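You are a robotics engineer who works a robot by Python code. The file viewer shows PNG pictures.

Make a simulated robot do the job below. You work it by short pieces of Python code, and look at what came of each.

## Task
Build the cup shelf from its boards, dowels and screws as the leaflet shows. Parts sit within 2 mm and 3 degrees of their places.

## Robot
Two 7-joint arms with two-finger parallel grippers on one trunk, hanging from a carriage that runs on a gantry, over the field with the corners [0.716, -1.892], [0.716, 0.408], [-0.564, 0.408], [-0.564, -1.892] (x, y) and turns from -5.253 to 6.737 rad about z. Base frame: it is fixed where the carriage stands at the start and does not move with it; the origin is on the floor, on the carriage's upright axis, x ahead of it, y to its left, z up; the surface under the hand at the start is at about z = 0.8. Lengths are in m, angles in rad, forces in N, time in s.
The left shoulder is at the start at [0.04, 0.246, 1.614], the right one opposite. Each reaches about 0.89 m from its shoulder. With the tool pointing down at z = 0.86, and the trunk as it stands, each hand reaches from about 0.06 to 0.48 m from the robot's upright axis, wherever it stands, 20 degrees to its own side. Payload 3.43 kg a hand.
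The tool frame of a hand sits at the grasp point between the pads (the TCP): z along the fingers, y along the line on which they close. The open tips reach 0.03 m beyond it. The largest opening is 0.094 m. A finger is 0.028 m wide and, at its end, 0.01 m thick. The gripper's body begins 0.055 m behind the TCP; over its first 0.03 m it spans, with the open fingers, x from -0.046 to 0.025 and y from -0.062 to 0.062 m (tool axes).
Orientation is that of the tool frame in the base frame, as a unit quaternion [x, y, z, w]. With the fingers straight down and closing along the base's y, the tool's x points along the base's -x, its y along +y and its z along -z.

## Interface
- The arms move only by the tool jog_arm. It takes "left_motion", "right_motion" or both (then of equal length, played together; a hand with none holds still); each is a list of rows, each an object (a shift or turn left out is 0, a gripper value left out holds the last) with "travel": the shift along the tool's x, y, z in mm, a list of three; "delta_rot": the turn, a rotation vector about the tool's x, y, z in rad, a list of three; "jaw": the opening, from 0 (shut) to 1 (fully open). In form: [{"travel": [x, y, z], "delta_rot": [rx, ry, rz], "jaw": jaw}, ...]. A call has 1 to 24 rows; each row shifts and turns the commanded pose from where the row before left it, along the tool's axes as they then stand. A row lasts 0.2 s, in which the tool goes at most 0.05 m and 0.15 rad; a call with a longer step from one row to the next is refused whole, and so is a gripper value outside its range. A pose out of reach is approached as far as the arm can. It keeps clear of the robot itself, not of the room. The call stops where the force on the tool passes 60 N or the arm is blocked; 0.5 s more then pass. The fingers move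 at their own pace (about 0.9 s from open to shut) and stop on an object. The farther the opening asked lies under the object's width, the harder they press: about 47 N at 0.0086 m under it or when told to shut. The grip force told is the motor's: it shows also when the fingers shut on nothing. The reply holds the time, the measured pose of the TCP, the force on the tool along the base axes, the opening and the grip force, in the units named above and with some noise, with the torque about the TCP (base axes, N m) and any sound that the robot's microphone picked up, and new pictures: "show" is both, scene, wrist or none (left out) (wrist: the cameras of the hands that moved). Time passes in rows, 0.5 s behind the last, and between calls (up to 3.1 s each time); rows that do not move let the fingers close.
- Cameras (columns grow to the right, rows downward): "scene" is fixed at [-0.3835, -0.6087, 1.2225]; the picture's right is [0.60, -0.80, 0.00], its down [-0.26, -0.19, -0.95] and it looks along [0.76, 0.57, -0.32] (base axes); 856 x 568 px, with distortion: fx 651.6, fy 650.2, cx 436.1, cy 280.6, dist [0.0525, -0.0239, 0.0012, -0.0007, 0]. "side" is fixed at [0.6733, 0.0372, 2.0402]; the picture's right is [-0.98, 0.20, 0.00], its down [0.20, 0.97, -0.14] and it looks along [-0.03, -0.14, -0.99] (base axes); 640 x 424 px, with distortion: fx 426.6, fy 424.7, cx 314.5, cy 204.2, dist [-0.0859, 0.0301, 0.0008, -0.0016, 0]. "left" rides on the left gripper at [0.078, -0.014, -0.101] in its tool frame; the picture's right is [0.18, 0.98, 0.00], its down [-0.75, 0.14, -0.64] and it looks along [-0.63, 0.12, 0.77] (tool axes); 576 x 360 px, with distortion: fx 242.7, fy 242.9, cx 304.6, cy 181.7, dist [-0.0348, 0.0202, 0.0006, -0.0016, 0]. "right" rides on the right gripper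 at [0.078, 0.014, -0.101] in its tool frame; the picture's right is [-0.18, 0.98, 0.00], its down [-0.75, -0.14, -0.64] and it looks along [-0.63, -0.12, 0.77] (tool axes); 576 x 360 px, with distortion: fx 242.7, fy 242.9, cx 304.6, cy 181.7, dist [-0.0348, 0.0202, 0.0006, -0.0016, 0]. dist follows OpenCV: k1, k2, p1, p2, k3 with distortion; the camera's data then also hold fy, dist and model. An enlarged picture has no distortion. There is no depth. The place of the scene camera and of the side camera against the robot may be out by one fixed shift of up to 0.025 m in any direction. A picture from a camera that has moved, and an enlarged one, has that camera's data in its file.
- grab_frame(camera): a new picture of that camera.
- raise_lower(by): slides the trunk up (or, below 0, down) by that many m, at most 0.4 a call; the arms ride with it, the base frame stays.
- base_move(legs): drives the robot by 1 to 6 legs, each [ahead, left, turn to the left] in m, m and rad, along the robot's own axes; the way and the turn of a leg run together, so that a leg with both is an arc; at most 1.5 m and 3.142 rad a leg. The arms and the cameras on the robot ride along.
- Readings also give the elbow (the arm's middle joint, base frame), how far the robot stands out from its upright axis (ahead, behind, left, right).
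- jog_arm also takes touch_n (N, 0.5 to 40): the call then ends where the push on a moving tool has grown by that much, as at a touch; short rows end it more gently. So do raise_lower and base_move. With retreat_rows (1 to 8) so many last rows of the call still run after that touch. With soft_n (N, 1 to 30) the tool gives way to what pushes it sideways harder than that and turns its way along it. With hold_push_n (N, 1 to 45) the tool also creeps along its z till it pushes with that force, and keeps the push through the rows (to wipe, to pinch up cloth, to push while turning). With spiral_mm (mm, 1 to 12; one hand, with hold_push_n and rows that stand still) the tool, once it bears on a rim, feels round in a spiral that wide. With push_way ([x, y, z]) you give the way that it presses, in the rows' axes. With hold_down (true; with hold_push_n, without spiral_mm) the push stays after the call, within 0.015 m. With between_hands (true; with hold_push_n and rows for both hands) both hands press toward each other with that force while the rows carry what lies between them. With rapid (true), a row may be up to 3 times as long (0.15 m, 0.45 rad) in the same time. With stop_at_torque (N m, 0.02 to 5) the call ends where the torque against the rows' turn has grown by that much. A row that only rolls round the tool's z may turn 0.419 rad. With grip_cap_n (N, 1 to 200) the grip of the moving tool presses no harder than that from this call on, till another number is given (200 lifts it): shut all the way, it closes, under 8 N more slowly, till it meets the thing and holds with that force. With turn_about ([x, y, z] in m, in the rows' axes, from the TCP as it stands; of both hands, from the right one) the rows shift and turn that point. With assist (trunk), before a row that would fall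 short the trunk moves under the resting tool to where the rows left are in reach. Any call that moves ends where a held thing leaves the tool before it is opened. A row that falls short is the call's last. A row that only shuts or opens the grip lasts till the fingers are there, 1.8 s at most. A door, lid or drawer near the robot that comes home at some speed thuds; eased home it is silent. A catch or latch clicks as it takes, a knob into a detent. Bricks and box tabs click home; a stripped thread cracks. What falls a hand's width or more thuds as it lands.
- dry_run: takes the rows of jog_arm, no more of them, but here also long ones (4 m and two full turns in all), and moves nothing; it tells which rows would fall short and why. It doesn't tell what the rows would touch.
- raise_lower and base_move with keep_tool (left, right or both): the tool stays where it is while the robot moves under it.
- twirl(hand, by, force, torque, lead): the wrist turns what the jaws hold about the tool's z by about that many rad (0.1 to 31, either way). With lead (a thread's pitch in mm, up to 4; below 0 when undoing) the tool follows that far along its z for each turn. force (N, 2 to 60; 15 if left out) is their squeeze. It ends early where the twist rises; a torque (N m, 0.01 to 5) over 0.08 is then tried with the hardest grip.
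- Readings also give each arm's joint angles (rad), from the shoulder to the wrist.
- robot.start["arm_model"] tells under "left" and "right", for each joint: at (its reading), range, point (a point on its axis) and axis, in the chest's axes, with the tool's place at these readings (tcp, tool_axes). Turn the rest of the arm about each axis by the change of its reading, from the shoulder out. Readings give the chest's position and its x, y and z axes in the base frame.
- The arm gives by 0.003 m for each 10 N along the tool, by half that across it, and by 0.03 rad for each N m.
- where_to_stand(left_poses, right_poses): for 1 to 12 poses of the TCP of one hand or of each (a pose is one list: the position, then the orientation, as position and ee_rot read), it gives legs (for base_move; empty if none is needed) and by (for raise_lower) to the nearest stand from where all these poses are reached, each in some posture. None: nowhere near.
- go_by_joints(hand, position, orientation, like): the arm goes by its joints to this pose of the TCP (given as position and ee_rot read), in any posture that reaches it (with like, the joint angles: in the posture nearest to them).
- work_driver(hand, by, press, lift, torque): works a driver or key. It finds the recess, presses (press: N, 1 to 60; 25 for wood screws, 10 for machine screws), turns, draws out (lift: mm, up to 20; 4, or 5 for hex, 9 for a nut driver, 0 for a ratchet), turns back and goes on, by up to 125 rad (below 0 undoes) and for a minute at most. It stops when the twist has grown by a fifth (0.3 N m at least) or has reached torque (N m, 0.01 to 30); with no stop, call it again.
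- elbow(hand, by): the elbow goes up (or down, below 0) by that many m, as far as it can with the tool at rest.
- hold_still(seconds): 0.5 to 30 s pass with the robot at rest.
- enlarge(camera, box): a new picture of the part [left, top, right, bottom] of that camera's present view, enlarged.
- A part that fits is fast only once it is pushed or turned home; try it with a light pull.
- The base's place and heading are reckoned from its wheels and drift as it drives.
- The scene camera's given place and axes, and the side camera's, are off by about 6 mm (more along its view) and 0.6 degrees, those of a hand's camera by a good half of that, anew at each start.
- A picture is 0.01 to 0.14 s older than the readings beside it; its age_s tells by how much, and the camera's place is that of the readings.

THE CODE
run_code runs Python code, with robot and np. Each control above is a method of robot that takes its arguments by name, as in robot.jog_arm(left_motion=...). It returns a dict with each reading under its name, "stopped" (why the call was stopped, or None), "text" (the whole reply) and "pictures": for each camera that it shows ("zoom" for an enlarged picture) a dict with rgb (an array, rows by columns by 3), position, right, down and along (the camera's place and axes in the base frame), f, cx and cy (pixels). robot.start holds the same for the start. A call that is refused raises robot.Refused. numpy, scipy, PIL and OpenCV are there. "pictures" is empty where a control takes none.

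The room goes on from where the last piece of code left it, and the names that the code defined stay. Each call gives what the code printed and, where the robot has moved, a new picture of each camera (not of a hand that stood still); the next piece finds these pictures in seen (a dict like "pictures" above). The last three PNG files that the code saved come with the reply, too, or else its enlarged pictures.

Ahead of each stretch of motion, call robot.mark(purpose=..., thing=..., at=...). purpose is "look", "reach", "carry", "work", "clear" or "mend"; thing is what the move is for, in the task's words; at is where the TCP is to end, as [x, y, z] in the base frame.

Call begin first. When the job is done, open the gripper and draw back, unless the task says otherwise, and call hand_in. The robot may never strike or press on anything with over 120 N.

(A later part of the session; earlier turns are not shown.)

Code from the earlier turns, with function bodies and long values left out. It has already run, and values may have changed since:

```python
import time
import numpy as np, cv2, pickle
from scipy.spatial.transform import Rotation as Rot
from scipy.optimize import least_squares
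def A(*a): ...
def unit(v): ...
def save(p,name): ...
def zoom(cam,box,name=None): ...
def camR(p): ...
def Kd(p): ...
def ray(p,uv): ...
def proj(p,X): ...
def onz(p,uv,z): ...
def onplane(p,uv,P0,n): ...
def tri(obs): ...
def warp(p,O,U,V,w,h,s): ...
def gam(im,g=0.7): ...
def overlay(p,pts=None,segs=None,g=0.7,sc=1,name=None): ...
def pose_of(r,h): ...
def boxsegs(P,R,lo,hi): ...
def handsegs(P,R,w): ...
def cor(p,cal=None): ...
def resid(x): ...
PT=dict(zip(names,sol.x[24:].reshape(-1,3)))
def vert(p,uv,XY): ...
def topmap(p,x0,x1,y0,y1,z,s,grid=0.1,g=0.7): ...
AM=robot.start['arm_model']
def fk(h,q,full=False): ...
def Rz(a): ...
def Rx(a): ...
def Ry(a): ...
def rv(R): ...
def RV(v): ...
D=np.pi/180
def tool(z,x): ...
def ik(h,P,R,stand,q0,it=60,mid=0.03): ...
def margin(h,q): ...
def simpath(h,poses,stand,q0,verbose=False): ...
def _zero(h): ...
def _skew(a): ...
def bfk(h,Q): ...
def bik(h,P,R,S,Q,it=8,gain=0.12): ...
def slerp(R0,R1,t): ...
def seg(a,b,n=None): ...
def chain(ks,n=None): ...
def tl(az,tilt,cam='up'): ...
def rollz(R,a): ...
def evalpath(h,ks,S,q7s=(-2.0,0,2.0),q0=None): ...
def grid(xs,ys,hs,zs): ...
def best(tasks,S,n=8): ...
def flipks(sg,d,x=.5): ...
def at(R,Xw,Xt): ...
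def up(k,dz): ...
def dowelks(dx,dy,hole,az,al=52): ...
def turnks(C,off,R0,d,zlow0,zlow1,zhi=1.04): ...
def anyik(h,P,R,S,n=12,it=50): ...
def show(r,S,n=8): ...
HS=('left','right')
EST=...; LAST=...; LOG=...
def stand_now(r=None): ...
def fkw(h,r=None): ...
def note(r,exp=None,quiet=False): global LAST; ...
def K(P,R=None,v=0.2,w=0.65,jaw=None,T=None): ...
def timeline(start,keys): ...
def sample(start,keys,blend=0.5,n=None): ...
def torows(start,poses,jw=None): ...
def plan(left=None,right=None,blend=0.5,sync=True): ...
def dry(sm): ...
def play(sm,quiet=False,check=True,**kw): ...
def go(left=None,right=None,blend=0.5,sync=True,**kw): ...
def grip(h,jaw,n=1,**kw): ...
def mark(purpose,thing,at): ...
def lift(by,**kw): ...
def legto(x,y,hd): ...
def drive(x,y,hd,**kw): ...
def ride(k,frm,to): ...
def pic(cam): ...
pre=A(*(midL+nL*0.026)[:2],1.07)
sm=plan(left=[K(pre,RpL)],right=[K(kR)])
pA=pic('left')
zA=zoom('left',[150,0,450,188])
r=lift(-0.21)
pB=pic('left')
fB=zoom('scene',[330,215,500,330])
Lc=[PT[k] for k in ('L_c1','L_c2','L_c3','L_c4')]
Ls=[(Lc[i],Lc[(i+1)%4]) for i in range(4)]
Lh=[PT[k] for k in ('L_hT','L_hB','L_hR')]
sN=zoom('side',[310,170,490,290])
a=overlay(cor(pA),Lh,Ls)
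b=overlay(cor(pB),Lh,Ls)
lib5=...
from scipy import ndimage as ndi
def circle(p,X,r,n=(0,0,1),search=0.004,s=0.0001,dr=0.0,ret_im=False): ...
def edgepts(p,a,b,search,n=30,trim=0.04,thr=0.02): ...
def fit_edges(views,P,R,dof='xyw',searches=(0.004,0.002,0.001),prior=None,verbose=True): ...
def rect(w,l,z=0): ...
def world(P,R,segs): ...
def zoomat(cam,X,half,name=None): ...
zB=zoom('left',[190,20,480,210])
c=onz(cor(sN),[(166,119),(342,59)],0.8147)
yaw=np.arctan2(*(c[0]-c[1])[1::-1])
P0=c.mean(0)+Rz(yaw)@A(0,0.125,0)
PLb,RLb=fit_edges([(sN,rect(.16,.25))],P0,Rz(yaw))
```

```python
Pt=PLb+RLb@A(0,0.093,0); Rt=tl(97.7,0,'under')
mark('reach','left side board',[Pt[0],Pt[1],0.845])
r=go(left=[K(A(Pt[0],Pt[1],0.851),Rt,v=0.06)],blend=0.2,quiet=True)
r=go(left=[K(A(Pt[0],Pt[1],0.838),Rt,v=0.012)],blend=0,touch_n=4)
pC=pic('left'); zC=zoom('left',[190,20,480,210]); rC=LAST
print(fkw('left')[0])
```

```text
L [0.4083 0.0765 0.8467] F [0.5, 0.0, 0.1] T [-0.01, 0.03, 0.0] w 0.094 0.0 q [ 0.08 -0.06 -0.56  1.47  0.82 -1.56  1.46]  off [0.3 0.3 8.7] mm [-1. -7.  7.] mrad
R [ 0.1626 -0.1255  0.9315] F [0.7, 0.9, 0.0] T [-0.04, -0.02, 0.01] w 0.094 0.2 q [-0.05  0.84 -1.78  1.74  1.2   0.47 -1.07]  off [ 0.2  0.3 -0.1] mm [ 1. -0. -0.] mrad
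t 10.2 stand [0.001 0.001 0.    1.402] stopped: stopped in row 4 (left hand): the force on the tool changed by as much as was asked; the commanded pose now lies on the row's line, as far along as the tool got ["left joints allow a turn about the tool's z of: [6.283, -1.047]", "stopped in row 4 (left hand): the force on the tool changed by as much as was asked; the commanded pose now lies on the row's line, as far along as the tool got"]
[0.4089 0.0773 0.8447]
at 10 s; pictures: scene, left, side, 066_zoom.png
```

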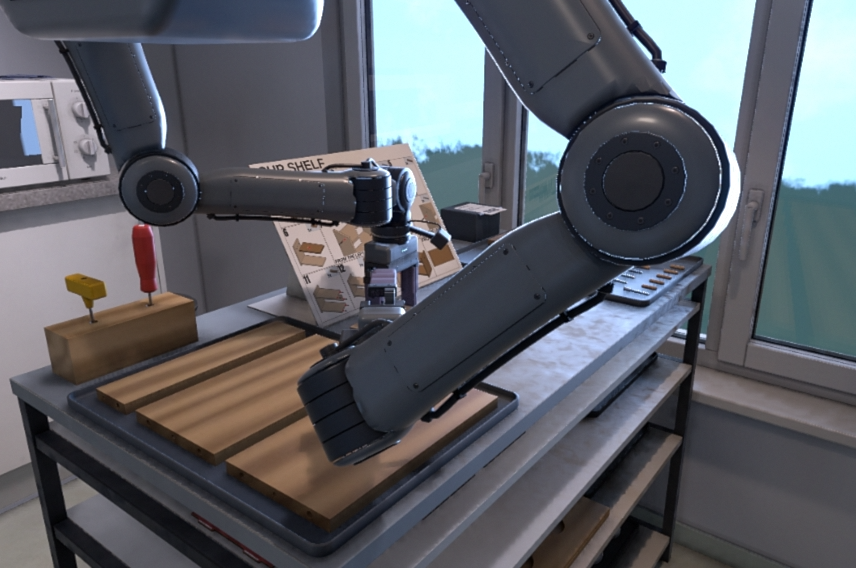

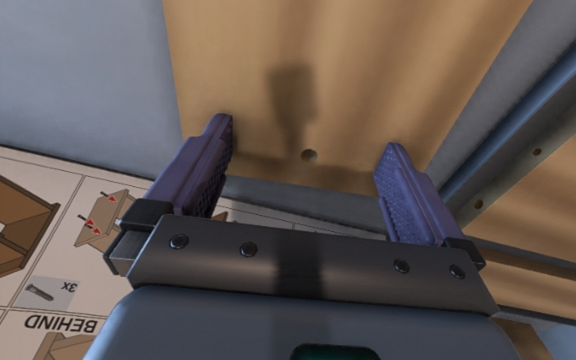

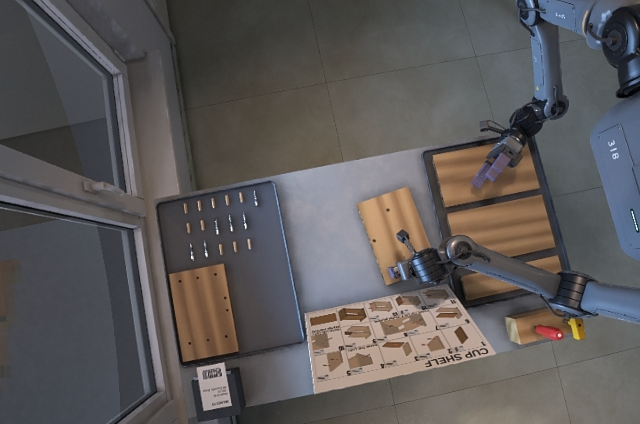

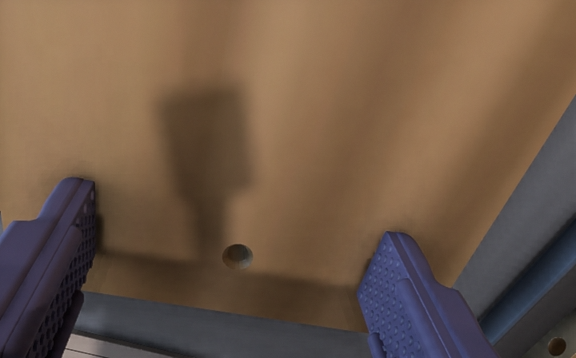

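```python
z0=EST['left'][0][2]
tg=A(0.45,-0.097,z0)
sm=plan(left=[K(None,None,T=0.8),K(tg,tl(90,0,'under'),v=0.07)],blend=0.4); print(len(sm['left'][0]),dry(sm))
mark('work','left side board',tg)
r=play(sm,hold_push_n=15)
sN=zoom('side',[290,135,470,255])
c=EST['left'][0]
PLb,RLb=fit_edges([(sN,rect(.16,.25))],A(0.45,-0.19,0.8147),Rz(0),searches=(0.012,0.004,0.002))
overlay(cor(sN),segs=world(PLb,RLb,rect(.16,.25)),name='a.png');
```

```text
19 every row is in reach
L [ 0.4319 -0.0134  0.846 ] F [0.3, 5.1, 16.1] T [-0.01, 0.32, 0.01] w 0.0937 0.0 q [ 0.2  -0.18 -0.62  1.26  0.49 -1.52  1.79]  off [-18.1  83.6  -0.7] mm [ 3. -0. 65.] mrad
R [ 0.1631 -0.1251  0.9314] F [0.0, -0.5, -0.8] T [0.0, 0.01, 0.03] w 0.094 0.1 q [-0.05  0.84 -1.78  1.74  1.2   0.47 -1.06]  off [ 1.   0.8 -0.1] mm [ 0. -0. -0.] mrad
t 13.5 stand [0.001 0.001 0.    1.403] stopped: None ["left hand out of reach, approached as far as the arm can: row 12 (row 12: the arm would meet the robot's body; short by 0.003 m and 0.0 rad)", "left joints allow a turn about the tool's z of: [6.283, 0.0]"]
fit [ 0.4429 -0.1892  0.8147] rpy [0.   0.   3.76] n 59 inl 0.76 med px 0.59
at 14 s; pictures: scene, left, side, a.png
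```

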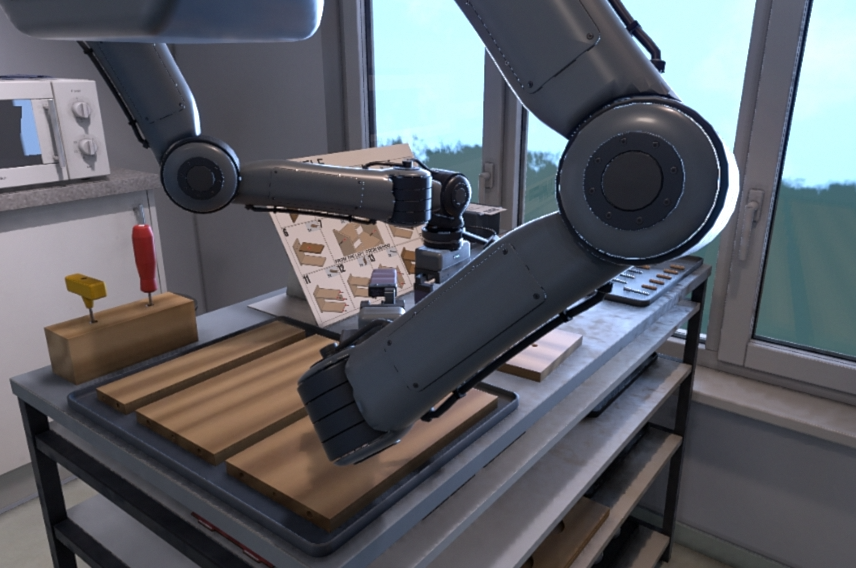

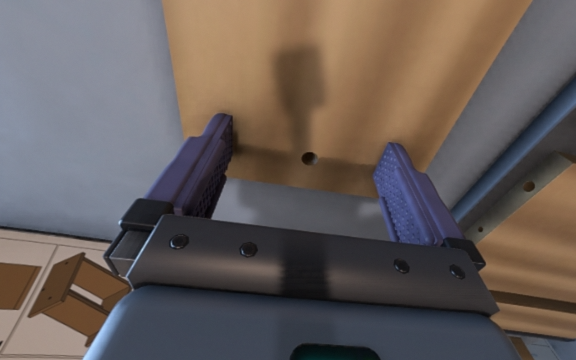

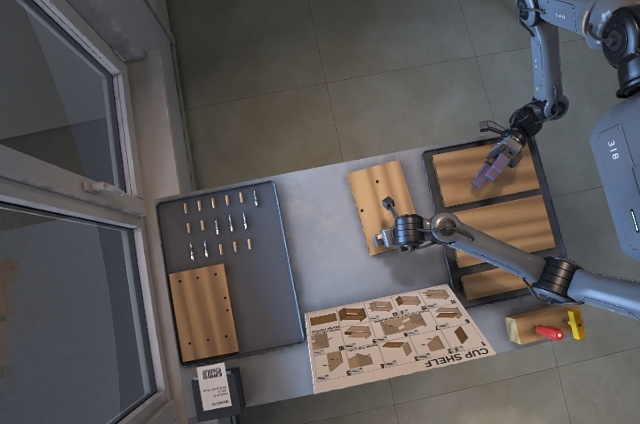

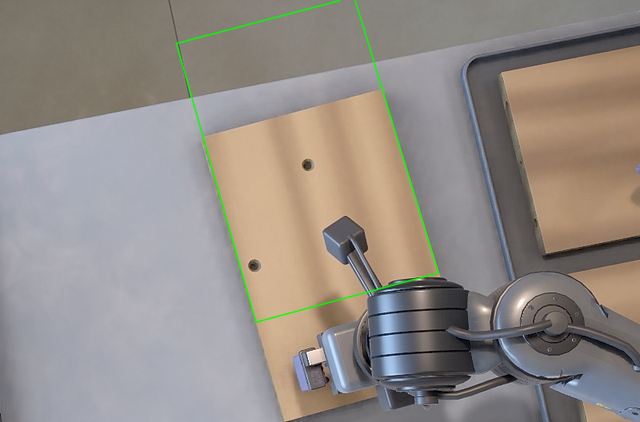

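```python
tg=A(0.45,-0.097,EST['left'][0][2])
sm=plan(left=[K(tg,tl(90,0,'under'),v=0.07)],blend=0.4); print(len(sm['left'][0]),dry(sm))
print(LAST['left_elbow'])
```

```text
9 every row is in reach
[0.1269, 0.1661, 1.0824]
at 14 s; pictures: scene, side
```

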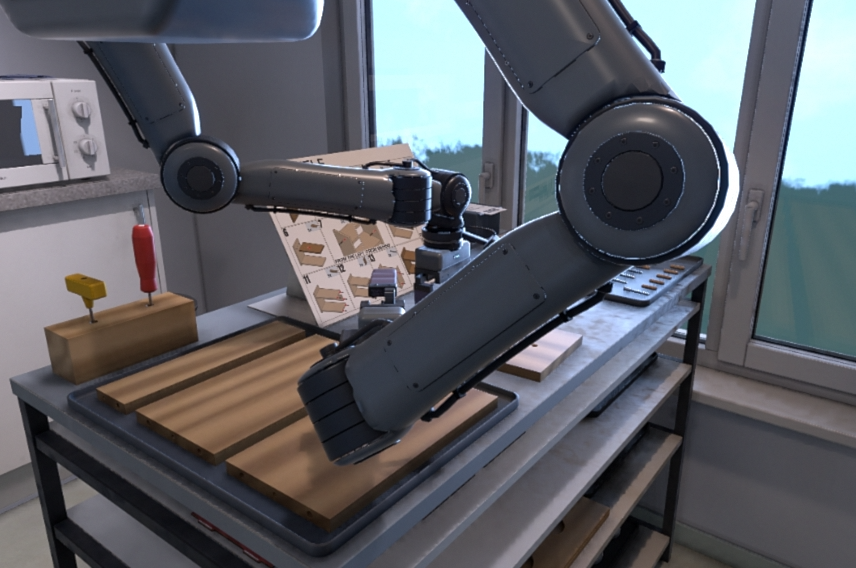

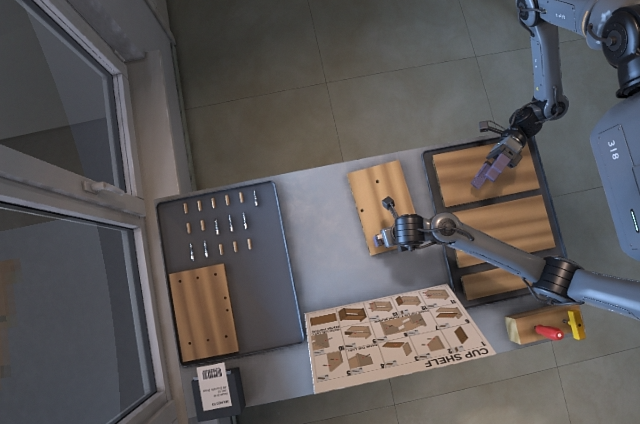

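```python
r=play(sm,check=False)
sN=zoom('side',[290,135,470,255])
c=EST['left'][0]
PLb,RLb=fit_edges([(sN,rect(.16,.25))],A(c[0],c[1]-0.093,0.8147),Rz(0),searches=(0.012,0.004,0.002))
overlay(cor(sN),segs=world(PLb,RLb,rect(.16,.25)),name='a.png');
```

```text
L [ 0.4467 -0.0868  0.8458] F [0.4, 0.0, 0.2] T [0.0, -0.02, -0.01] w 0.0941 0.0 q [ 0.44 -0.23 -0.64  0.95 -0.58 -1.4   2.82]  off [-3.3 10.2 -0.2] mm [ 1. -1.  6.] mrad
R [ 0.1631 -0.1254  0.9314] F [0.3, 0.9, -0.1] T [-0.01, -0.02, -0.01] w 0.094 0.1 q [-0.05  0.84 -1.78  1.74  1.2   0.47 -1.07]  off [-0.1 -0.6 -0.1] mm [ 0. -0. -0.] mrad
t 16.9 stand [ 0.001  0.001 -0.     1.402] stopped: stopped in row 9 (left hand): the arm was blocked (hand on something outside); the commanded pose is now the measured one ["left joints allow a turn about the tool's z of: [6.283, 0.0]", 'stops so far: 1', 'stopped in row 9 (left hand): the arm was blocked (hand on something outside); the commanded pose is now the measured one']
fit [ 0.4501 -0.1831  0.8147] rpy [0.   0.   0.47] n 114 inl 0.64 med px 0.76
at 17 s; pictures: scene, left, side, a.png
```

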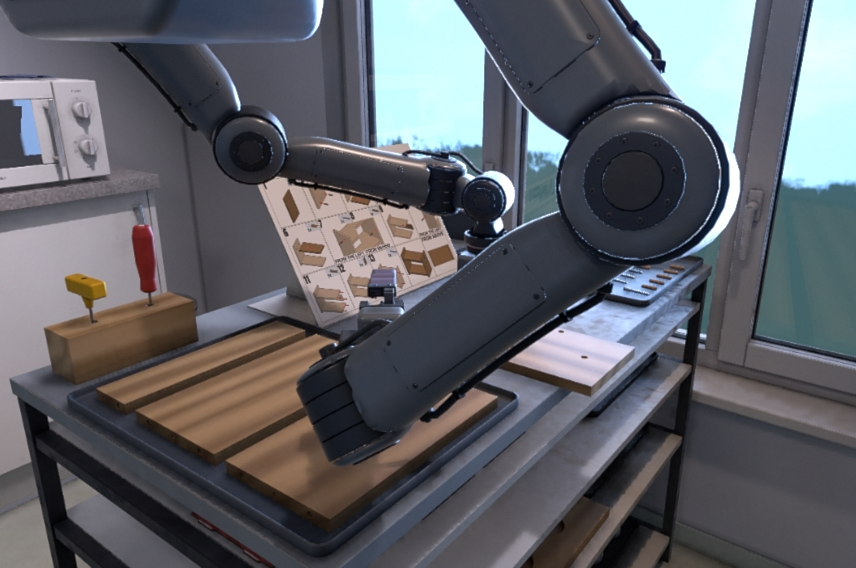

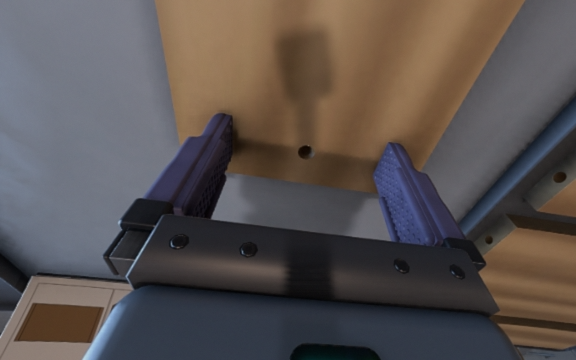

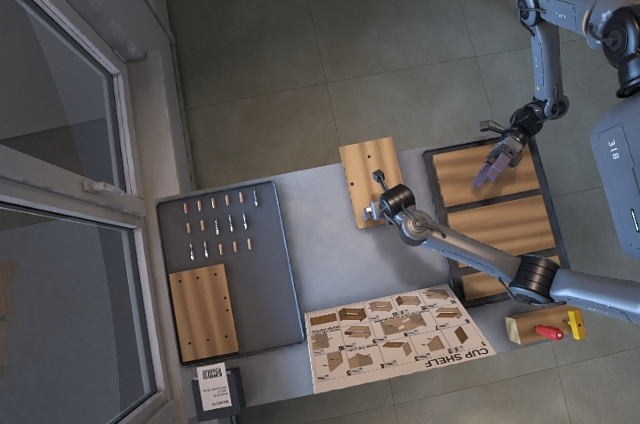

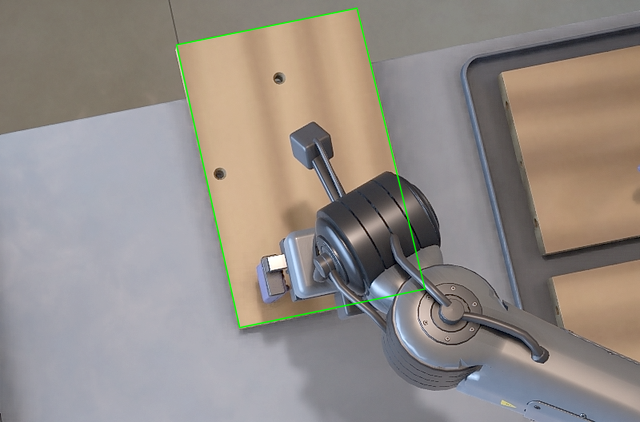

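```python
for h in HS: AM[h]['range'][1][0]=-0.2   # the upper arm meets the body before the joint's own limit
P=EST['left'][0]
mark('clear','left side board',[0.40,0.0,0.95])
r=go(left=[K(P+A(0,0,.03),None,v=0.1),K(A(0.40,0.0,0.95),tl(50,0,'under'),v=0.15,jaw=0.25)])
pD=pic('left'); zD=zoom('left',[150,0,450,188]); rD=LAST
mark('reach','left side board',[0.45,-0.385,0.93])
r=drive(0.25,-0.43,50,keep_tool='left')
print(r['robot x, y, heading'])
```

```text
DRY: left hand would fall short: row 4, 5, 6, 7, 8, 9, 10 (row 4: the arm would meet the robot's body; short by 0.009 m and 0.035 rad; another posture of the arm reaches the last pose; with assist the robot looks for a place from which the rows are in reach)
Traceback (most recent call last):
  File "code34", line 5, in <module>
    r=go(left=[K(P+A(0,0,.03),None,v=0.1),K(A(0.40,0.0,0.95),tl(50,0,'under'),v=0.15,jaw=0.25)])
RuntimeError: would fall short
at 17 s; pictures: scene, side
```

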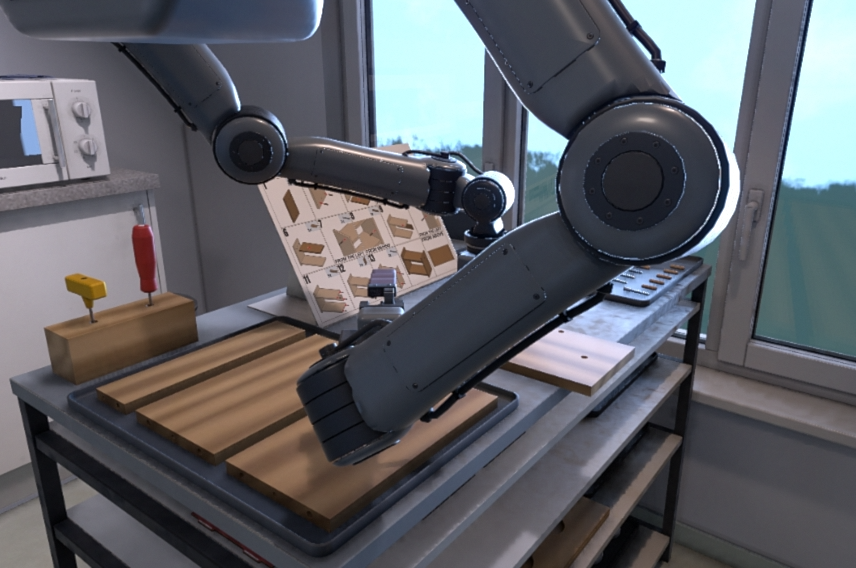

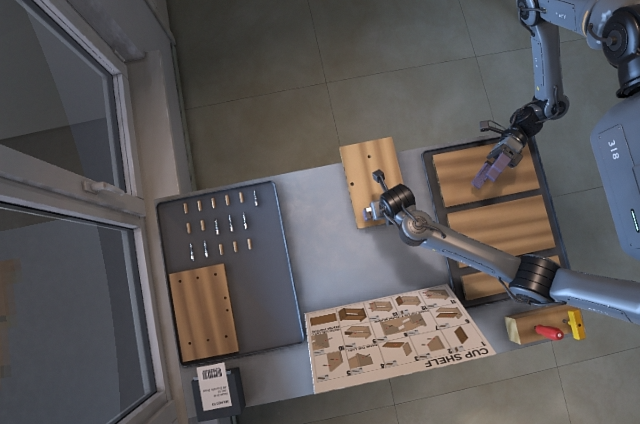

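```python
P=EST['left'][0]; ok=None
for tg,az in [((0.42,0.02,0.93),60),((0.44,0.02,0.92),60),((0.44,0.04,0.92),70),((0.45,0.06,0.92),80),((0.45,0.0,0.90),90),((0.46,0.08,0.92),60)]:
    sm=plan(left=[K(P+A(0,0.005,.015),None,v=0.1),K(A(*tg),tl(az,0,'under'),v=0.12,w=0.5,jaw=0.25)]); t=dry(sm); print(tg,az,t)
    if 'short' not in t: ok=tg; break
if ok:
    mark('clear','left side board',ok); r=play(sm,check=False)
    pD=pic('left'); zD=zoom('left',[150,0,450,188]); rD=LAST
    mark('reach','left side board',[0.45,-0.385,0.93])
    r=drive(0.25,-0.43,50,keep_tool='left')
    print(r['robot x, y, heading'])
```

```text
(0.42, 0.02, 0.93) 60 left hand would fall short: row 5, 6, 7, 8, 9 (row 5: the arm would meet the robot's body; short by 0.022 m and 0.087 rad; another posture of the arm reaches the last pose; with assist the robot looks for a place from which the rows are in reach)
(0.44, 0.02, 0.92) 60 left hand would fall short: row 8 (row 8: the arm would meet the robot's body; short by 0.012 m and 0.052 rad; another posture of the arm reaches the last pose; with assist the robot looks for a place from which the rows are in reach)
(0.44, 0.04, 0.92) 70 every row is in reach
L [0.4423 0.0109 0.9059] F [-1.0, 0.1, 0.1] T [0.0, -0.02, 0.01] w 0.0237 0.0 q [ 0.22 -0.18 -0.3   1.41 -0.82 -1.71  2.46]  off [  2.3 -29.1 -14.1] mm [-7. -5. 91.] mrad
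R [ 0.163  -0.1255  0.9312] F [-0.2, 0.2, -0.2] T [0.01, -0.03, -0.02] w 0.094 0.0 q [-0.05  0.84 -1.78  1.74  1.2   0.47 -1.06]  off [-0.1 -0.2 -0.3] mm [ 0. -0. -0.] mrad
t 18.9 stand [0.001 0.001 0.    1.403] stopped: stopped in row 8 (left hand): the arm was blocked (arm near the robot's body); the commanded pose is now the measured one ["left joints allow a turn about the tool's z of: [0.0, -2.269]", 'stops so far: 2', "stopped in row 8 (left hand): the arm was blocked (arm near the robot's body); the commanded pose is now the measured one"]
leg [ 0.045 -0.512  0.873]
L [0.4413 0.0094 0.9051] F [0.2, 0.3, 0.6] T [-0.01, 0.0, 0.0] w 0.0237 0.0 q [ 0.16 -0.19 -0.12  1.5  -1.   -1.76  2.11] 
R [ 0.2489 -0.2611  0.9304] F [0.3, 0.6, 0.5] T [0.01, 0.03, 0.02] w 0.094 0.1 q [-0.05  0.84 -1.78  1.74  1.2   0.47 -1.06] 
t 24.0 stand [ 0.053 -0.199  0.35   1.405] stopped: None ['stops so far: 2', 'cut short: leg 1']
[0.0563, -0.2006, 0.348]
at 24 s; pictures: scene, right, left, side, 085_zoom.png
```

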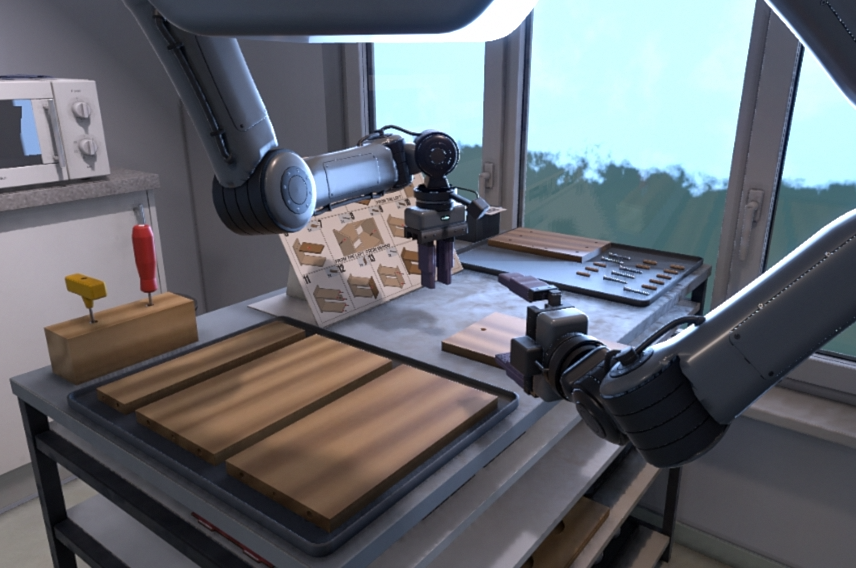

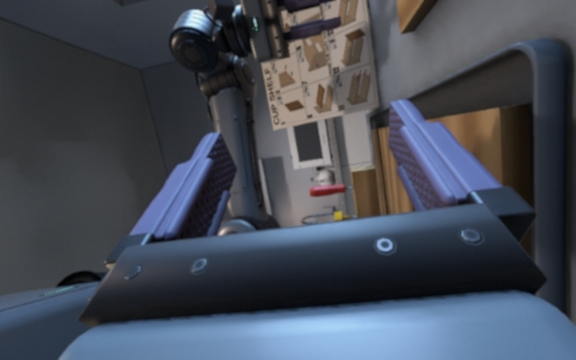

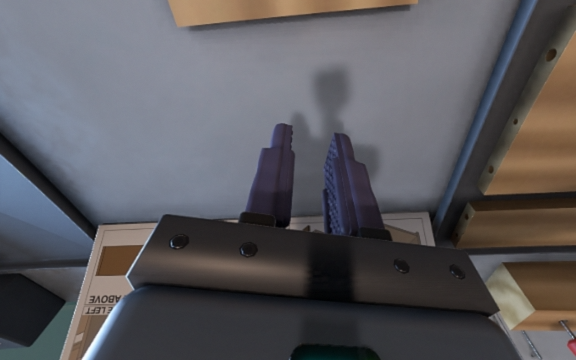

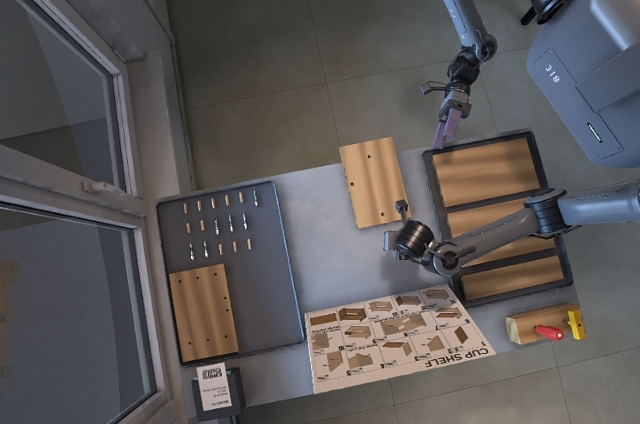

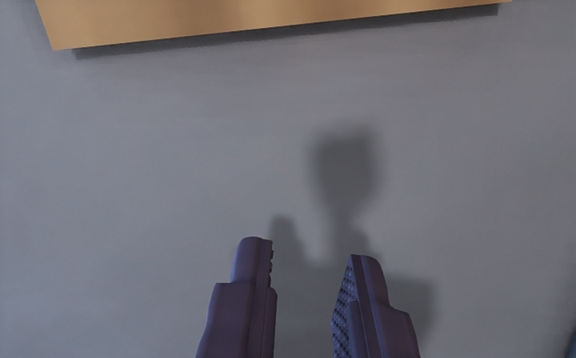

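```python
def nullscan(h,P,R,stand,q0,span=2.5,step=0.1):
    """walk along the arm's self-motion, both ways"""
    out={}
    Rc=Rz(stand[2]); Pc=Rc.T@(P-A(stand[0],stand[1],stand[3])); Rt=Rc.T@R
    for sg in (1,-1):
        q=np.array(q0,float); prev=None
        for k in range(int(span/step)):
            for it in range(4):
                p,r,PP,AA=bfk(h,q[None]); J=np.c_[np.cross(AA[0],p[0]-PP[0]),0.3*AA[0]].T
                q=q+np.linalg.pinv(J)@np.r_[Pc-p[0],0.3*rv(Rt@r[0].T)]
            out[sg*k]=(q.copy(),Rc@PP[0,3]+A(stand[0],stand[1],stand[3]))
            n=np.linalg.svd(J)[2][-1]
            n=n*np.sign(n@prev) if prev is not None else n*np.sign(n[1])*sg
            prev=n; q=q+n*step
    return [out[k] for k in sorted(out)]
for q,e in nullscan('left',*EST['left'],stand_now(),LAST['left_joint angles'],span=6,step=0.15)[::4]: print(np.round(q,2),np.round(e,3),round(margin('left',q),2))
print(LAST['left_elbow'])
```

```text
[ 1.2  -0.25  3.36  0.77 -3.45 -3.54  0.99] [0.313 0.062 1.258] -1.99
[ 1.19 -0.39  3.03  0.71 -3.17 -3.64  1.35] [0.313 0.025 1.258] -1.7
[ 1.16 -0.52  2.69  0.75 -2.89 -3.58  1.72] [ 0.309 -0.01   1.259] -1.57
[ 1.08 -0.64  2.31  0.85 -2.64 -3.38  2.02] [ 0.297 -0.045  1.252] -1.38
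[ 0.93 -0.73  1.89  0.94 -2.45 -3.14  2.23] [ 0.277 -0.072  1.235] -1.13
[ 0.74 -0.75  1.45  1.02 -2.29 -2.88  2.39] [ 0.251 -0.086  1.208] -0.87
[ 0.54 -0.69  1.01  1.1  -2.14 -2.6   2.52] [ 0.222 -0.084  1.175] -0.68
[ 0.39 -0.56  0.58  1.17 -1.98 -2.3   2.61] [ 0.191 -0.063  1.14 ] -0.51
[ 0.29 -0.38  0.21  1.28 -1.74 -1.98  2.61] [ 0.16  -0.025  1.109] -0.27
[ 0.21 -0.25 -0.02  1.41 -1.34 -1.8   2.36] [0.128 0.001 1.09 ] -0.05
[ 0.14 -0.17 -0.16  1.52 -0.89 -1.74  2.03] [0.101 0.014 1.079] 0.03
[ 0.11 -0.11 -0.29  1.58 -0.42 -1.72  1.69] [0.084 0.026 1.074] 0.09
[ 0.11 -0.05 -0.43  1.6   0.05 -1.71  1.35] [0.079 0.039 1.072] 0.15
[ 0.16 -0.02 -0.57  1.57  0.52 -1.72  1.02] [0.088 0.05  1.075] 0.18
[ 0.23 -0.01 -0.7   1.5   0.99 -1.75  0.68] [0.11  0.059 1.081] 0.19
[ 0.34 -0.   -0.83  1.38  1.43 -1.83  0.34] [0.14  0.069 1.093] 0.03
[ 0.51  0.05 -1.08  1.25  1.81 -2.05  0.15] [0.177 0.096 1.115] -0.34
[ 0.71  0.11 -1.45  1.15  2.03 -2.39  0.19] [0.214 0.129 1.149] -0.57
[ 0.9   0.1  -1.84  1.07  2.21 -2.73  0.31] [0.251 0.14  1.188] -0.74
[ 1.07  0.02 -2.23  0.97  2.39 -3.05  0.48] [0.283 0.128 1.224] -1.04
[0.1075, 0.0102, 1.0817]
at 24 s; pictures: none, as the robot has not moved
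```

```python
def track(h,poses,stand,q0,w=None):
    Rc=Rz(stand[2]); q=np.array(q0,float); out=[]; w=np.ones(7) if w is None else np.array(w,float)
    for P,R in poses:
        Pc=Rc.T@(P-A(stand[0],stand[1],stand[3])); Rt=Rc.T@R
        for it in range(4):
            p,r,PP,AA=bfk(h,q[None]); J=np.c_[np.cross(AA[0],p[0]-PP[0]),0.3*AA[0]].T*w
            q=q+w*(J.T@np.linalg.solve(J@J.T+1e-5*np.eye(6),np.r_[Pc-p[0],0.3*rv(Rt@r[0].T)]))
        out.append(q.copy())
    return np.array(out)
prev=robot.start
for i,l in enumerate(LOG):
    for h in HS:
        a=fkw(h,prev); b=fkw(h,l)
        if np.abs(np.array(prev[h+'_joint angles'])-l[h+'_joint angles']).max()>0.05 and np.linalg.norm(np.array(stand_now(l))-stand_now(prev))<0.01:
            q=track(h,seg(a,b,20),stand_now(l),prev[h+'_joint angles'])[-1]
            print(i,h,np.round(q,2),np.round(l[h+'_joint angles'],2))
    prev=l
```

```text
0 left [ 0.13 -0.06 -0.55  1.45  0.8  -1.6   1.45] [ 0.13 -0.06 -0.55  1.45  0.81 -1.6   1.44]
0 right [ 0.28  0.71 -2.29  1.68  1.56  0.26 -0.96] [-0.05  0.84 -1.78  1.75  1.2   0.47 -1.07]
2 left [ 0.08 -0.05 -0.56  1.48  0.81 -1.57  1.46] [ 0.08 -0.05 -0.56  1.48  0.82 -1.57  1.46]
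4 left [ 0.21 -0.23 -0.62  1.2   0.77 -1.49  1.52] [ 0.2  -0.18 -0.62  1.26  0.49 -1.52  1.79]
5 left [ 0.33 -0.34 -0.64  0.98  0.45 -1.43  1.84] [ 0.44 -0.23 -0.64  0.95 -0.58 -1.4   2.82]
6 left [ 0.23 -0.2  -0.27  1.38 -0.96 -1.72  2.57] [ 0.22 -0.18 -0.3   1.41 -0.82 -1.71  2.46]
at 24 s; pictures: none, as the robot has not moved
```

```python
lib6 = r'''
def btrack(h,path,S,Q0,avoid=True):
    """least-motion tracking as the robot does it, for many stands; gives margins and joints"""
    S=np.atleast_2d(np.array(S,float)); N=len(S); Q=np.tile(np.array(Q0,float),(N,1)) if np.ndim(Q0)==1 else np.array(Q0,float)
    c,s=np.cos(S[:,2]),np.sin(S[:,2]); Rc=np.zeros((N,3,3)); Rc[:,0,0]=c;Rc[:,0,1]=-s;Rc[:,1,0]=s;Rc[:,1,1]=c;Rc[:,2,2]=1
    rg=np.array(AM[h]['range']); Qs=[];Ms=[];Es=[]
    for P,R in path:
        Pc=np.einsum('nji,nj->ni',Rc,P-S[:,[0,1,3]]); Rt=Rc.transpose(0,2,1)@R
        for it in range(5):
            p,r,PP,AA=bfk(h,Q); e=np.c_[Pc-p,0.3*Rot.from_matrix(Rt@r.transpose(0,2,1)).as_rotvec()]
            if it==4: break
            J=np.concatenate([np.cross(AA,p[:,None]-PP),0.3*AA],2).transpose(0,2,1)
            g=(np.maximum(0,rg[:,0]+0.25-Q)-np.maximum(0,Q-rg[:,1]+0.25))*(0.5 if avoid and it<2 else 0); g[:,1]*=(Q[:,1]<-0.1)|(Q[:,1]>1)
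            dq=g+np.einsum('nji,nj->ni',J,np.linalg.solve(J@J.transpose(0,2,1)+5e-5*np.eye(6),(e-np.einsum('nij,nj->ni',J,g))[...,None])[...,0])
            Q=Q+dq*np.minimum(1,0.4/np.maximum(np.abs(dq).max(1,keepdims=True),1e-9))
        en=np.linalg.norm(e,axis=1); m=np.minimum(Q-rg[:,0],rg[:,1]-Q); m[:,3]=np.minimum(m[:,3],Q[:,3]-0.4)
        Ms.append(np.where(en>0.002,-1-en,m.min(1))); Qs.append(Q.copy()); Es.append(np.einsum('nij,nj->ni',Rc,PP[:,3])+S[:,[0,1,3]])
    return np.array(Ms),np.array(Qs),np.array(Es)
def fromhere(h,ks,S,q0=None):
    """like btrack, but the arm first goes from its present posture (riding with the robot) to ks[0]"""
    S=np.atleast_2d(np.array(S,float)); q0=LAST[h+'_joint angles'] if q0 is None else q0
    P0,R0=fk(h,q0); n=14; first=[]
    Rc=np.array([Rz(a) for a in S[:,2]]); Pw=Rc@P0+S[:,[0,1,3]]; Rw=Rc@R0
    d=Rot.from_matrix(ks[0][1]@Rw.transpose(0,2,1)).as_rotvec()
    for t in np.arange(1,n+1)/n: first.append((Pw+(ks[0][0]-Pw)*t,Rot.from_rotvec(d*t).as_matrix()@Rw))
    return btrack(h,first+chain(ks)[1:],S,q0)
def show(r,S,n=8):
    r=np.array(r); o=np.argsort(-r.min(0))[:n]
    for i in o: print('(%.2f,%.2f,%4.0f,%.2f)'%(S[i,0],S[i,1],S[i,2]/D,S[i,3]),np.round(r[:,i],2))
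    return o
def at(R,Xw,Xt): return (np.asarray(Xw,float)-R@np.asarray(Xt,float),R)
def up(k,dz): return (k[0]+A(0,0,dz),k[1])
'''
open('lib6.py','w').write(lib6); exec(lib6)
t0=time.time()
S=grid([0.1,0.2,0.3,0.4],[-0.6,-0.5,-0.4,-0.3],[20,35,50,65,80],[1.405])
xc=0.45
Rg=tool((0,1,0),(1,0,0))
fl=[(A(xc,-.36,.807),Rg),(A(xc,-.295,.807),Rg),(A(xc,-.295,.90),Rg),(A(xc,-.295,.90),rollz(Rg,90)),(A(xc,-.295,.90),rollz(Rg,180)),(A(xc,-.295,.807),rollz(Rg,180)),(A(xc,-.36,.807),rollz(Rg,180)),(A(xc+.1,-.38,.88),rollz(Rg,180))]
res=[]
for az in (60,90,120):
    ks=fl+dowelks(.85,-.215,(xc+.052,-.085,.815),az)
    k2=dowelks(.89,-.215,(xc-.052,-.085,.815),az); ks=ks+[k2[3]]+k2
    M,Q,E=fromhere('right',ks,S); res.append((M,Q,E))
    pl=anyik('left',A(xc+.052,-.085,.86),tl(60,0,'under'),S,n=3)[0]
    print(az); o=show([M.min(0),pl],S,6); print(np.round(M[::5,o[0]],2))
print(time.time()-t0)
```

```text
60
(0.30,-0.50,  35,1.41) [-0.22  0.24]
(0.30,-0.60,  50,1.41) [-0.23  0.15]
(0.40,-0.50,  35,1.41) [-0.34  0.25]
(0.40,-0.40,  20,1.41) [-0.35 -0.07]
(0.40,-0.60,  65,1.41) [-0.37  0.18]
(0.30,-0.60,  65,1.41) [-0.39  0.11]
[ 0.28  0.39  0.48  0.4   0.63  0.64  0.61  0.55  0.7  -0.22  0.17  0.31  0.21 -0.06  0.28  0.1   0.19  0.16  0.26]
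90
(0.20,-0.60,  80,1.41) [-0.71 -0.23]
(0.20,-0.60,  65,1.41) [-0.72 -0.09]
(0.20,-0.50,  80,1.41) [-0.83 -0.12]
(0.20,-0.50,  65,1.41) [-0.86 -0.08]
(0.30,-0.60,  80,1.41) [-0.92 -0.1 ]
(0.20,-0.50,  50,1.41) [-0.92  0.17]
[ 0.24  0.19  0.2   0.31  0.37  0.52  0.68  0.49  0.34 -0.43 -0.22 -0.35 -0.2  -0.5  -0.27 -0.09  0.35  0.2   0.   -0.49]
120
(0.20,-0.60,  80,1.41) [-0.43 -0.25]
(0.20,-0.60,  65,1.41) [-0.51 -0.1 ]
(0.20,-0.50,  65,1.41) [-0.64 -0.07]
(0.30,-0.60,  80,1.41) [-0.65 -0.12]
(0.20,-0.50,  80,1.41) [-0.71 -0.12]
(0.30,-0.50,  80,1.41) [-0.75 -0.04]
[ 0.24  0.19  0.2   0.31  0.37  0.52  0.68  0.49  0.34 -0.43 -0.23 -0.25 -0.38 -0.23 -0.13  0.18  0.31  0.17 -0.05 -0.21]
4.406965255737305
at 24 s; pictures: none, as the robot has not moved
```

```python
def postures(h,P,R,stand,n=60,keep=4,seed=0):
    rng=np.random.default_rng(seed); rg=np.array(AM[h]['range']); Q=rng.uniform(rg[:,0]*0.7,rg[:,1]*0.7,(n,7)); Q[:,3]=rng.uniform(0.6,2,n); Q[:,1]=rng.uniform(0,1.2,n); Q[:,6]=rng.uniform(-2.8,2.8,n)
    Q,e,mm,W=bik(h,P,R,np.tile(np.array(stand,float),(n,1)),Q,it=70); out=[]
    for i in np.argsort(-np.where(e>0.002,-e,mm)):
        if e[i]>0.002: break
        if all(np.abs(Q[i]-o[0]).max()>0.8 for o in out): out.append((Q[i],mm[i],W[i,3]))
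        if len(out)>=keep: break
    return out
def listp(h,k,stand,**kw):
    o=postures(h,k[0],k[1],stand,**kw)
    for q,m,e in o: print('   ',np.round(q,2),round(m,2),'elbow',np.round(e,2))
    return o
for st in [(0.25,-0.43,50*D,1.405),(0.35,-0.5,50*D,1.405),(0.4,-0.45,35*D,1.405)]:
    print(st); ks=dowelks(.85,-.215,(xc+.052,-.085,.815),90)
    print(' pick'); listp('right',ks[1],st)
    for az in (60,90,135):
        print(' insert',az); listp('right',dowelks(.85,-.215,(xc-.052,-.085,.815),az)[4],st,keep=2)
```

```text
(0.25, -0.43, 0.8726646259971648, 1.405)
 pick
    [ 0.67  0.91 -1.55  1.16  0.08  0.28 -2.08] 0.92 elbow [ 0.75 -0.6   1.22]
    [ 0.26  0.12  0.72  0.92 -1.11 -0.63  2.66] 0.32 elbow [ 0.58 -0.51  1.09]
    [ 1.01 -0.06  2.03  0.96  1.02 -1.11 -0.2 ] 0.14 elbow [ 0.65 -0.35  1.21]
 insert 60
    [ 0.64  0.11 -1.89  1.53  0.32 -1.31  1.44] 0.31 elbow [ 0.6  -0.41  1.13]
    [ 0.26  0.06 -1.56  1.44  0.94 -1.08  0.5 ] 0.26 elbow [ 0.51 -0.48  1.08]
 insert 90
    [ 0.49  0.33 -1.61  1.65  0.11 -0.91  0.91] 0.53 elbow [ 0.63 -0.49  1.11]
 insert 135
    [ 0.64  0.37 -1.44  1.5  -0.6  -0.35  0.65] 0.57 elbow [ 0.67 -0.47  1.15]
(0.35, -0.5, 0.8726646259971648, 1.405)
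 pick
    [ 0.67  0.8  -1.59  1.34  0.1   0.   -2.1 ] 0.9 elbow [ 0.84 -0.65  1.2 ]
    [ 0.08 -0.03  0.43  1.22 -0.92 -0.56  2.8 ] 0.17 elbow [ 0.6  -0.59  1.07]
    [ 1.2  -0.18  2.46  1.21  0.95 -0.91 -0.5 ] 0.02 elbow [ 0.73 -0.37  1.26]
 insert 60
 insert 90
    [ 0.49 -0.02 -1.63  1.34  0.12 -0.95  0.93] 0.18 elbow [ 0.64 -0.48  1.11]
 insert 135
    [ 0.62  0.04 -1.42  1.24 -0.59 -0.44  0.62] 0.24 elbow [ 0.68 -0.46  1.13]
(0.4, -0.45, 0.6108652381980153, 1.405)
 pick
    [ 0.73  0.64 -1.66  1.36  0.01 -0.02 -2.21] 0.79 elbow [ 0.83 -0.66  1.19]
    [ 0.05 -0.04  0.13  1.25 -0.9  -0.55  2.82] 0.16 elbow [ 0.61 -0.59  1.07]
 insert 60
 insert 90
    [ 0.23 -0.13 -1.66  1.31  0.32 -0.89  0.46] 0.07 elbow [ 0.59 -0.52  1.08]
 insert 135
    [ 0.42 -0.12 -1.4   1.22 -0.64 -0.57  0.36] 0.08 elbow [ 0.65 -0.49  1.1 ]
at 24 s; pictures: none, as the robot has not moved
```

```python
lib7 = r'''
def quat(R): return [float(x) for x in Rot.from_matrix(R).as_quat()]
def jpath(h,qa,qb,stand,n=16):
    Q=np.linspace(np.array(qa,float),np.array(qb,float),n+1)[1:]; p,r,_,_=bfk(h,Q); Rc=Rz(stand[2])
    return [(Rc@a+A(stand[0],stand[1],stand[3]),Rc@b) for a,b in zip(p,r)]
def nearq(h,k,stand,q0,it=60):
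    Q,e,mm,W=bik(h,k[0],k[1],np.array([stand],float),np.array([q0],float),it=it); return Q[0],e[0],mm[0]
def byjoints(h,k,q):
    r=robot.go_by_joints(hand=h,position=[float(x) for x in k[0]],orientation=quat(k[1]),like=[float(x) for x in q])
    e=dict(EST); e[h]=k; return note(r,e)
'''
open('lib7.py','w').write(lib7); exec(lib7)
r=drive(0.25,-0.43,50)
print(r['robot x, y, heading'])
kW=(A(0.40,0.02,0.95),tl(50,0,'under'))
q,e,m=nearq('left',kW,stand_now(),[0.15,0.05,-0.5,1.5,0.5,-1.7,0.0]); print(q,e,m)
print(np.array([p for p,_ in jpath('left',LAST['left_joint angles'],q,stand_now(),6)]))
mark('clear','left side board',kW[0])
r=byjoints('left',kW,q)
zR=zoom('right',[200,0,576,235],'a.png')
```

```text
leg [ 0.029 -0.305  0.522]
L [ 0.4809 -0.0531  0.9061] F [0.2, -0.1, -0.5] T [0.01, 0.02, 0.02] w 0.0237 0.0 q [ 0.12 -0.13 -0.24  1.56 -0.6  -1.73  1.82] 
R [ 0.4517 -0.3836  0.932 ] F [0.1, 0.7, -0.6] T [-0.03, -0.03, -0.03] w 0.094 0.0 q [-0.05  0.84 -1.78  1.74  1.2   0.47 -1.07] 
t 27.4 stand [ 0.252 -0.43   0.881  1.404] stopped: None ['stops so far: 2']
[0.2518, -0.4295, 0.886]
[ 0.1143  0.1093 -0.38    1.7764  0.4936 -1.8775 -0.1137] 3.0472753486757063e-10 0.12962084820809294
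[[ 0.4682 -0.0348  0.9115]
 [ 0.4543 -0.0183  0.9184]
 [ 0.4401 -0.0046  0.926 ]
 [ 0.4261  0.0062  0.9339]
 [ 0.4126  0.0143  0.942 ]
 [ 0.4     0.02    0.95  ]]
Traceback (most recent call last):
  File "code40", line 20, in <module>
    r=byjoints('left',kW,q)
Refused: it found no way there; nothing moved
at 27 s; pictures: scene, right, left, side
```

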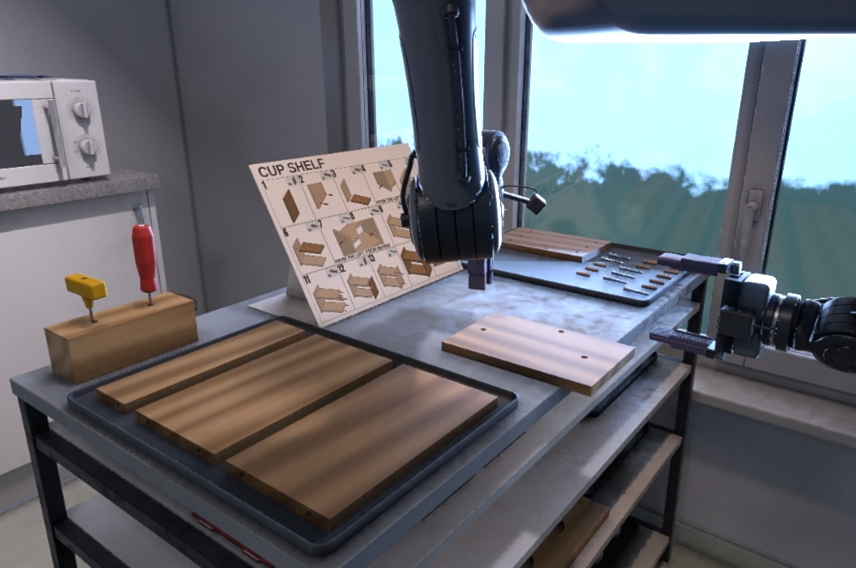

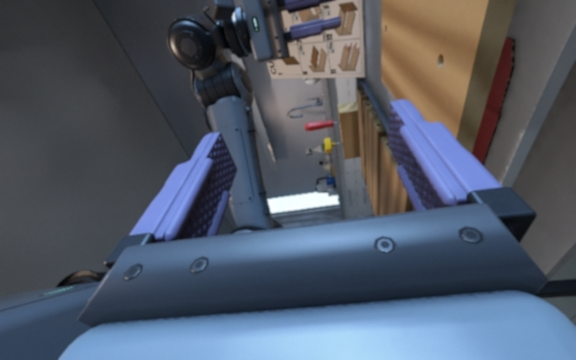

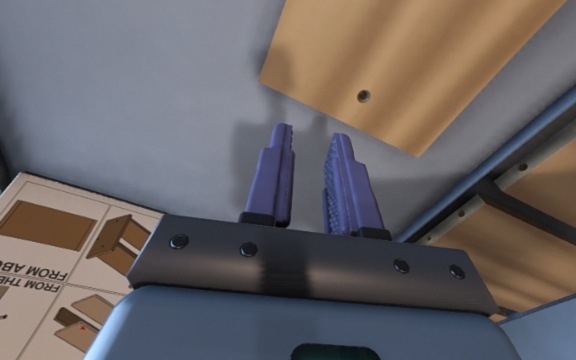

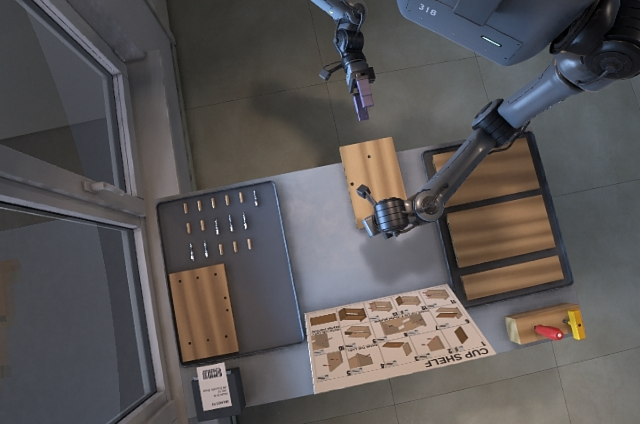

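```python
sN=zoom('side',[300,80,470,240]); cN=zoomat('scene',A(.45,-.33,.87),0.17)
PLb,RLb=fit_edges([(sN,rect(.16,.25))],PLb,RLb)
a=overlay(cor(sN),segs=world(PLb,RLb,rect(.16,.25))+handsegs(*EST['right'],.094)[:24],name='a.png')
b=overlay(cor(cN),segs=world(PLb,RLb,rect(.16,.25))+handsegs(*EST['right'],.094)[:24],name='b.png')
zR=zoom('right',[260,0,560,190]); overlay(cor(zR),segs=world(PLb,RLb,rect(.16,.25))+handsegs(*EST['right'],.094)[:24],name='c.png');
```

```text
fit [ 0.4499 -0.1836  0.8147] rpy [0.   0.   0.56] n 114 inl 0.8 med px 0.66
at 27 s; pictures: a.png, b.png, c.png
```

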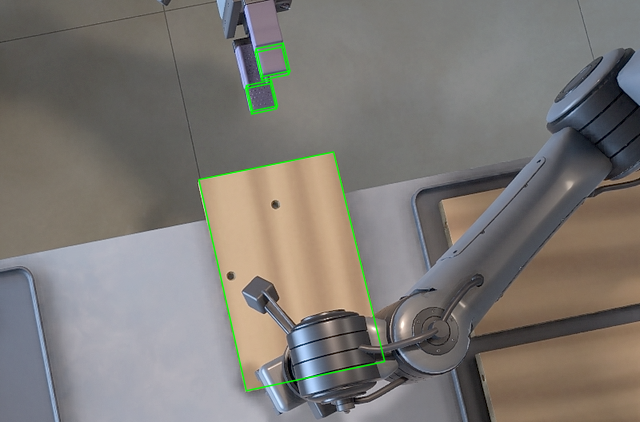

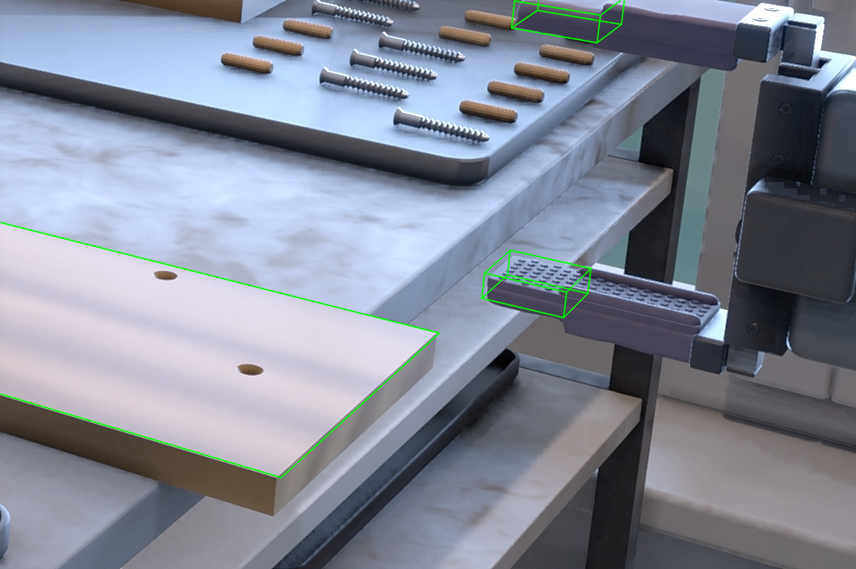

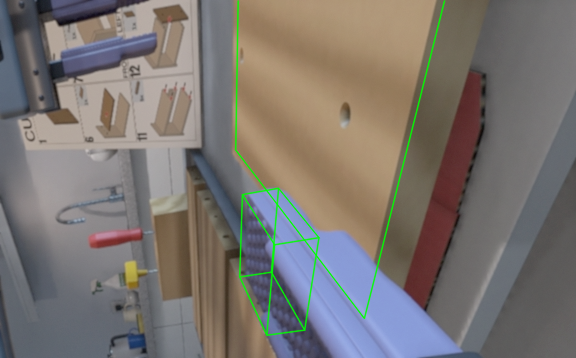

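```python
Rg=Rz(0.56*D)@tool((0,1,0),(1,0,0)); Pg=PLb+RLb@A(0,-0.125+0.008,0); Pg[2]=0.8075
kW=(A(0.385,0.03,0.93),tl(100,10,'under'))
mark('reach','left side board',Pg)
r=go(right=[K(Pg+A(0,-0.055,0.004),Rg,v=0.15),K(Pg,Rg,v=0.07)],left=[K(kW,v=0.1)])
zR=zoom('right',[180,30,480,220]); overlay(cor(zR),segs=world(PLb,RLb,rect(.16,.25))+handsegs(*EST['right'],.094)[:24],name='a.png');
```

```text
L [0.3852 0.0296 0.9303] F [-0.2, -0.2, -0.4] T [0.0, 0.03, -0.01] w 0.0237 0.1 q [ 0.04  0.03 -0.11  1.78 -0.67 -1.75  1.63]  off [ 0.4 -0.8  0.6] mm [-1. -1.  2.] mrad
R [ 0.4511 -0.3004  0.8078] F [-1.2, 0.2, -0.6] T [0.01, 0.03, -0.03] w 0.094 0.1 q [-0.06  0.42 -1.55  1.06  1.12  0.59 -0.8 ]  off [0.2 0.4 0.6] mm [ 6. -4.  0.] mrad
t 30.0 stand [ 0.252 -0.43   0.882  1.404] stopped: None ["left joints allow a turn about the tool's z of: [1.396, -2.618]", "right joints allow a turn about the tool's z of: [5.585, -2.443]", 'stops so far: 2']
at 30 s; pictures: scene, right, left, side, a.png
```

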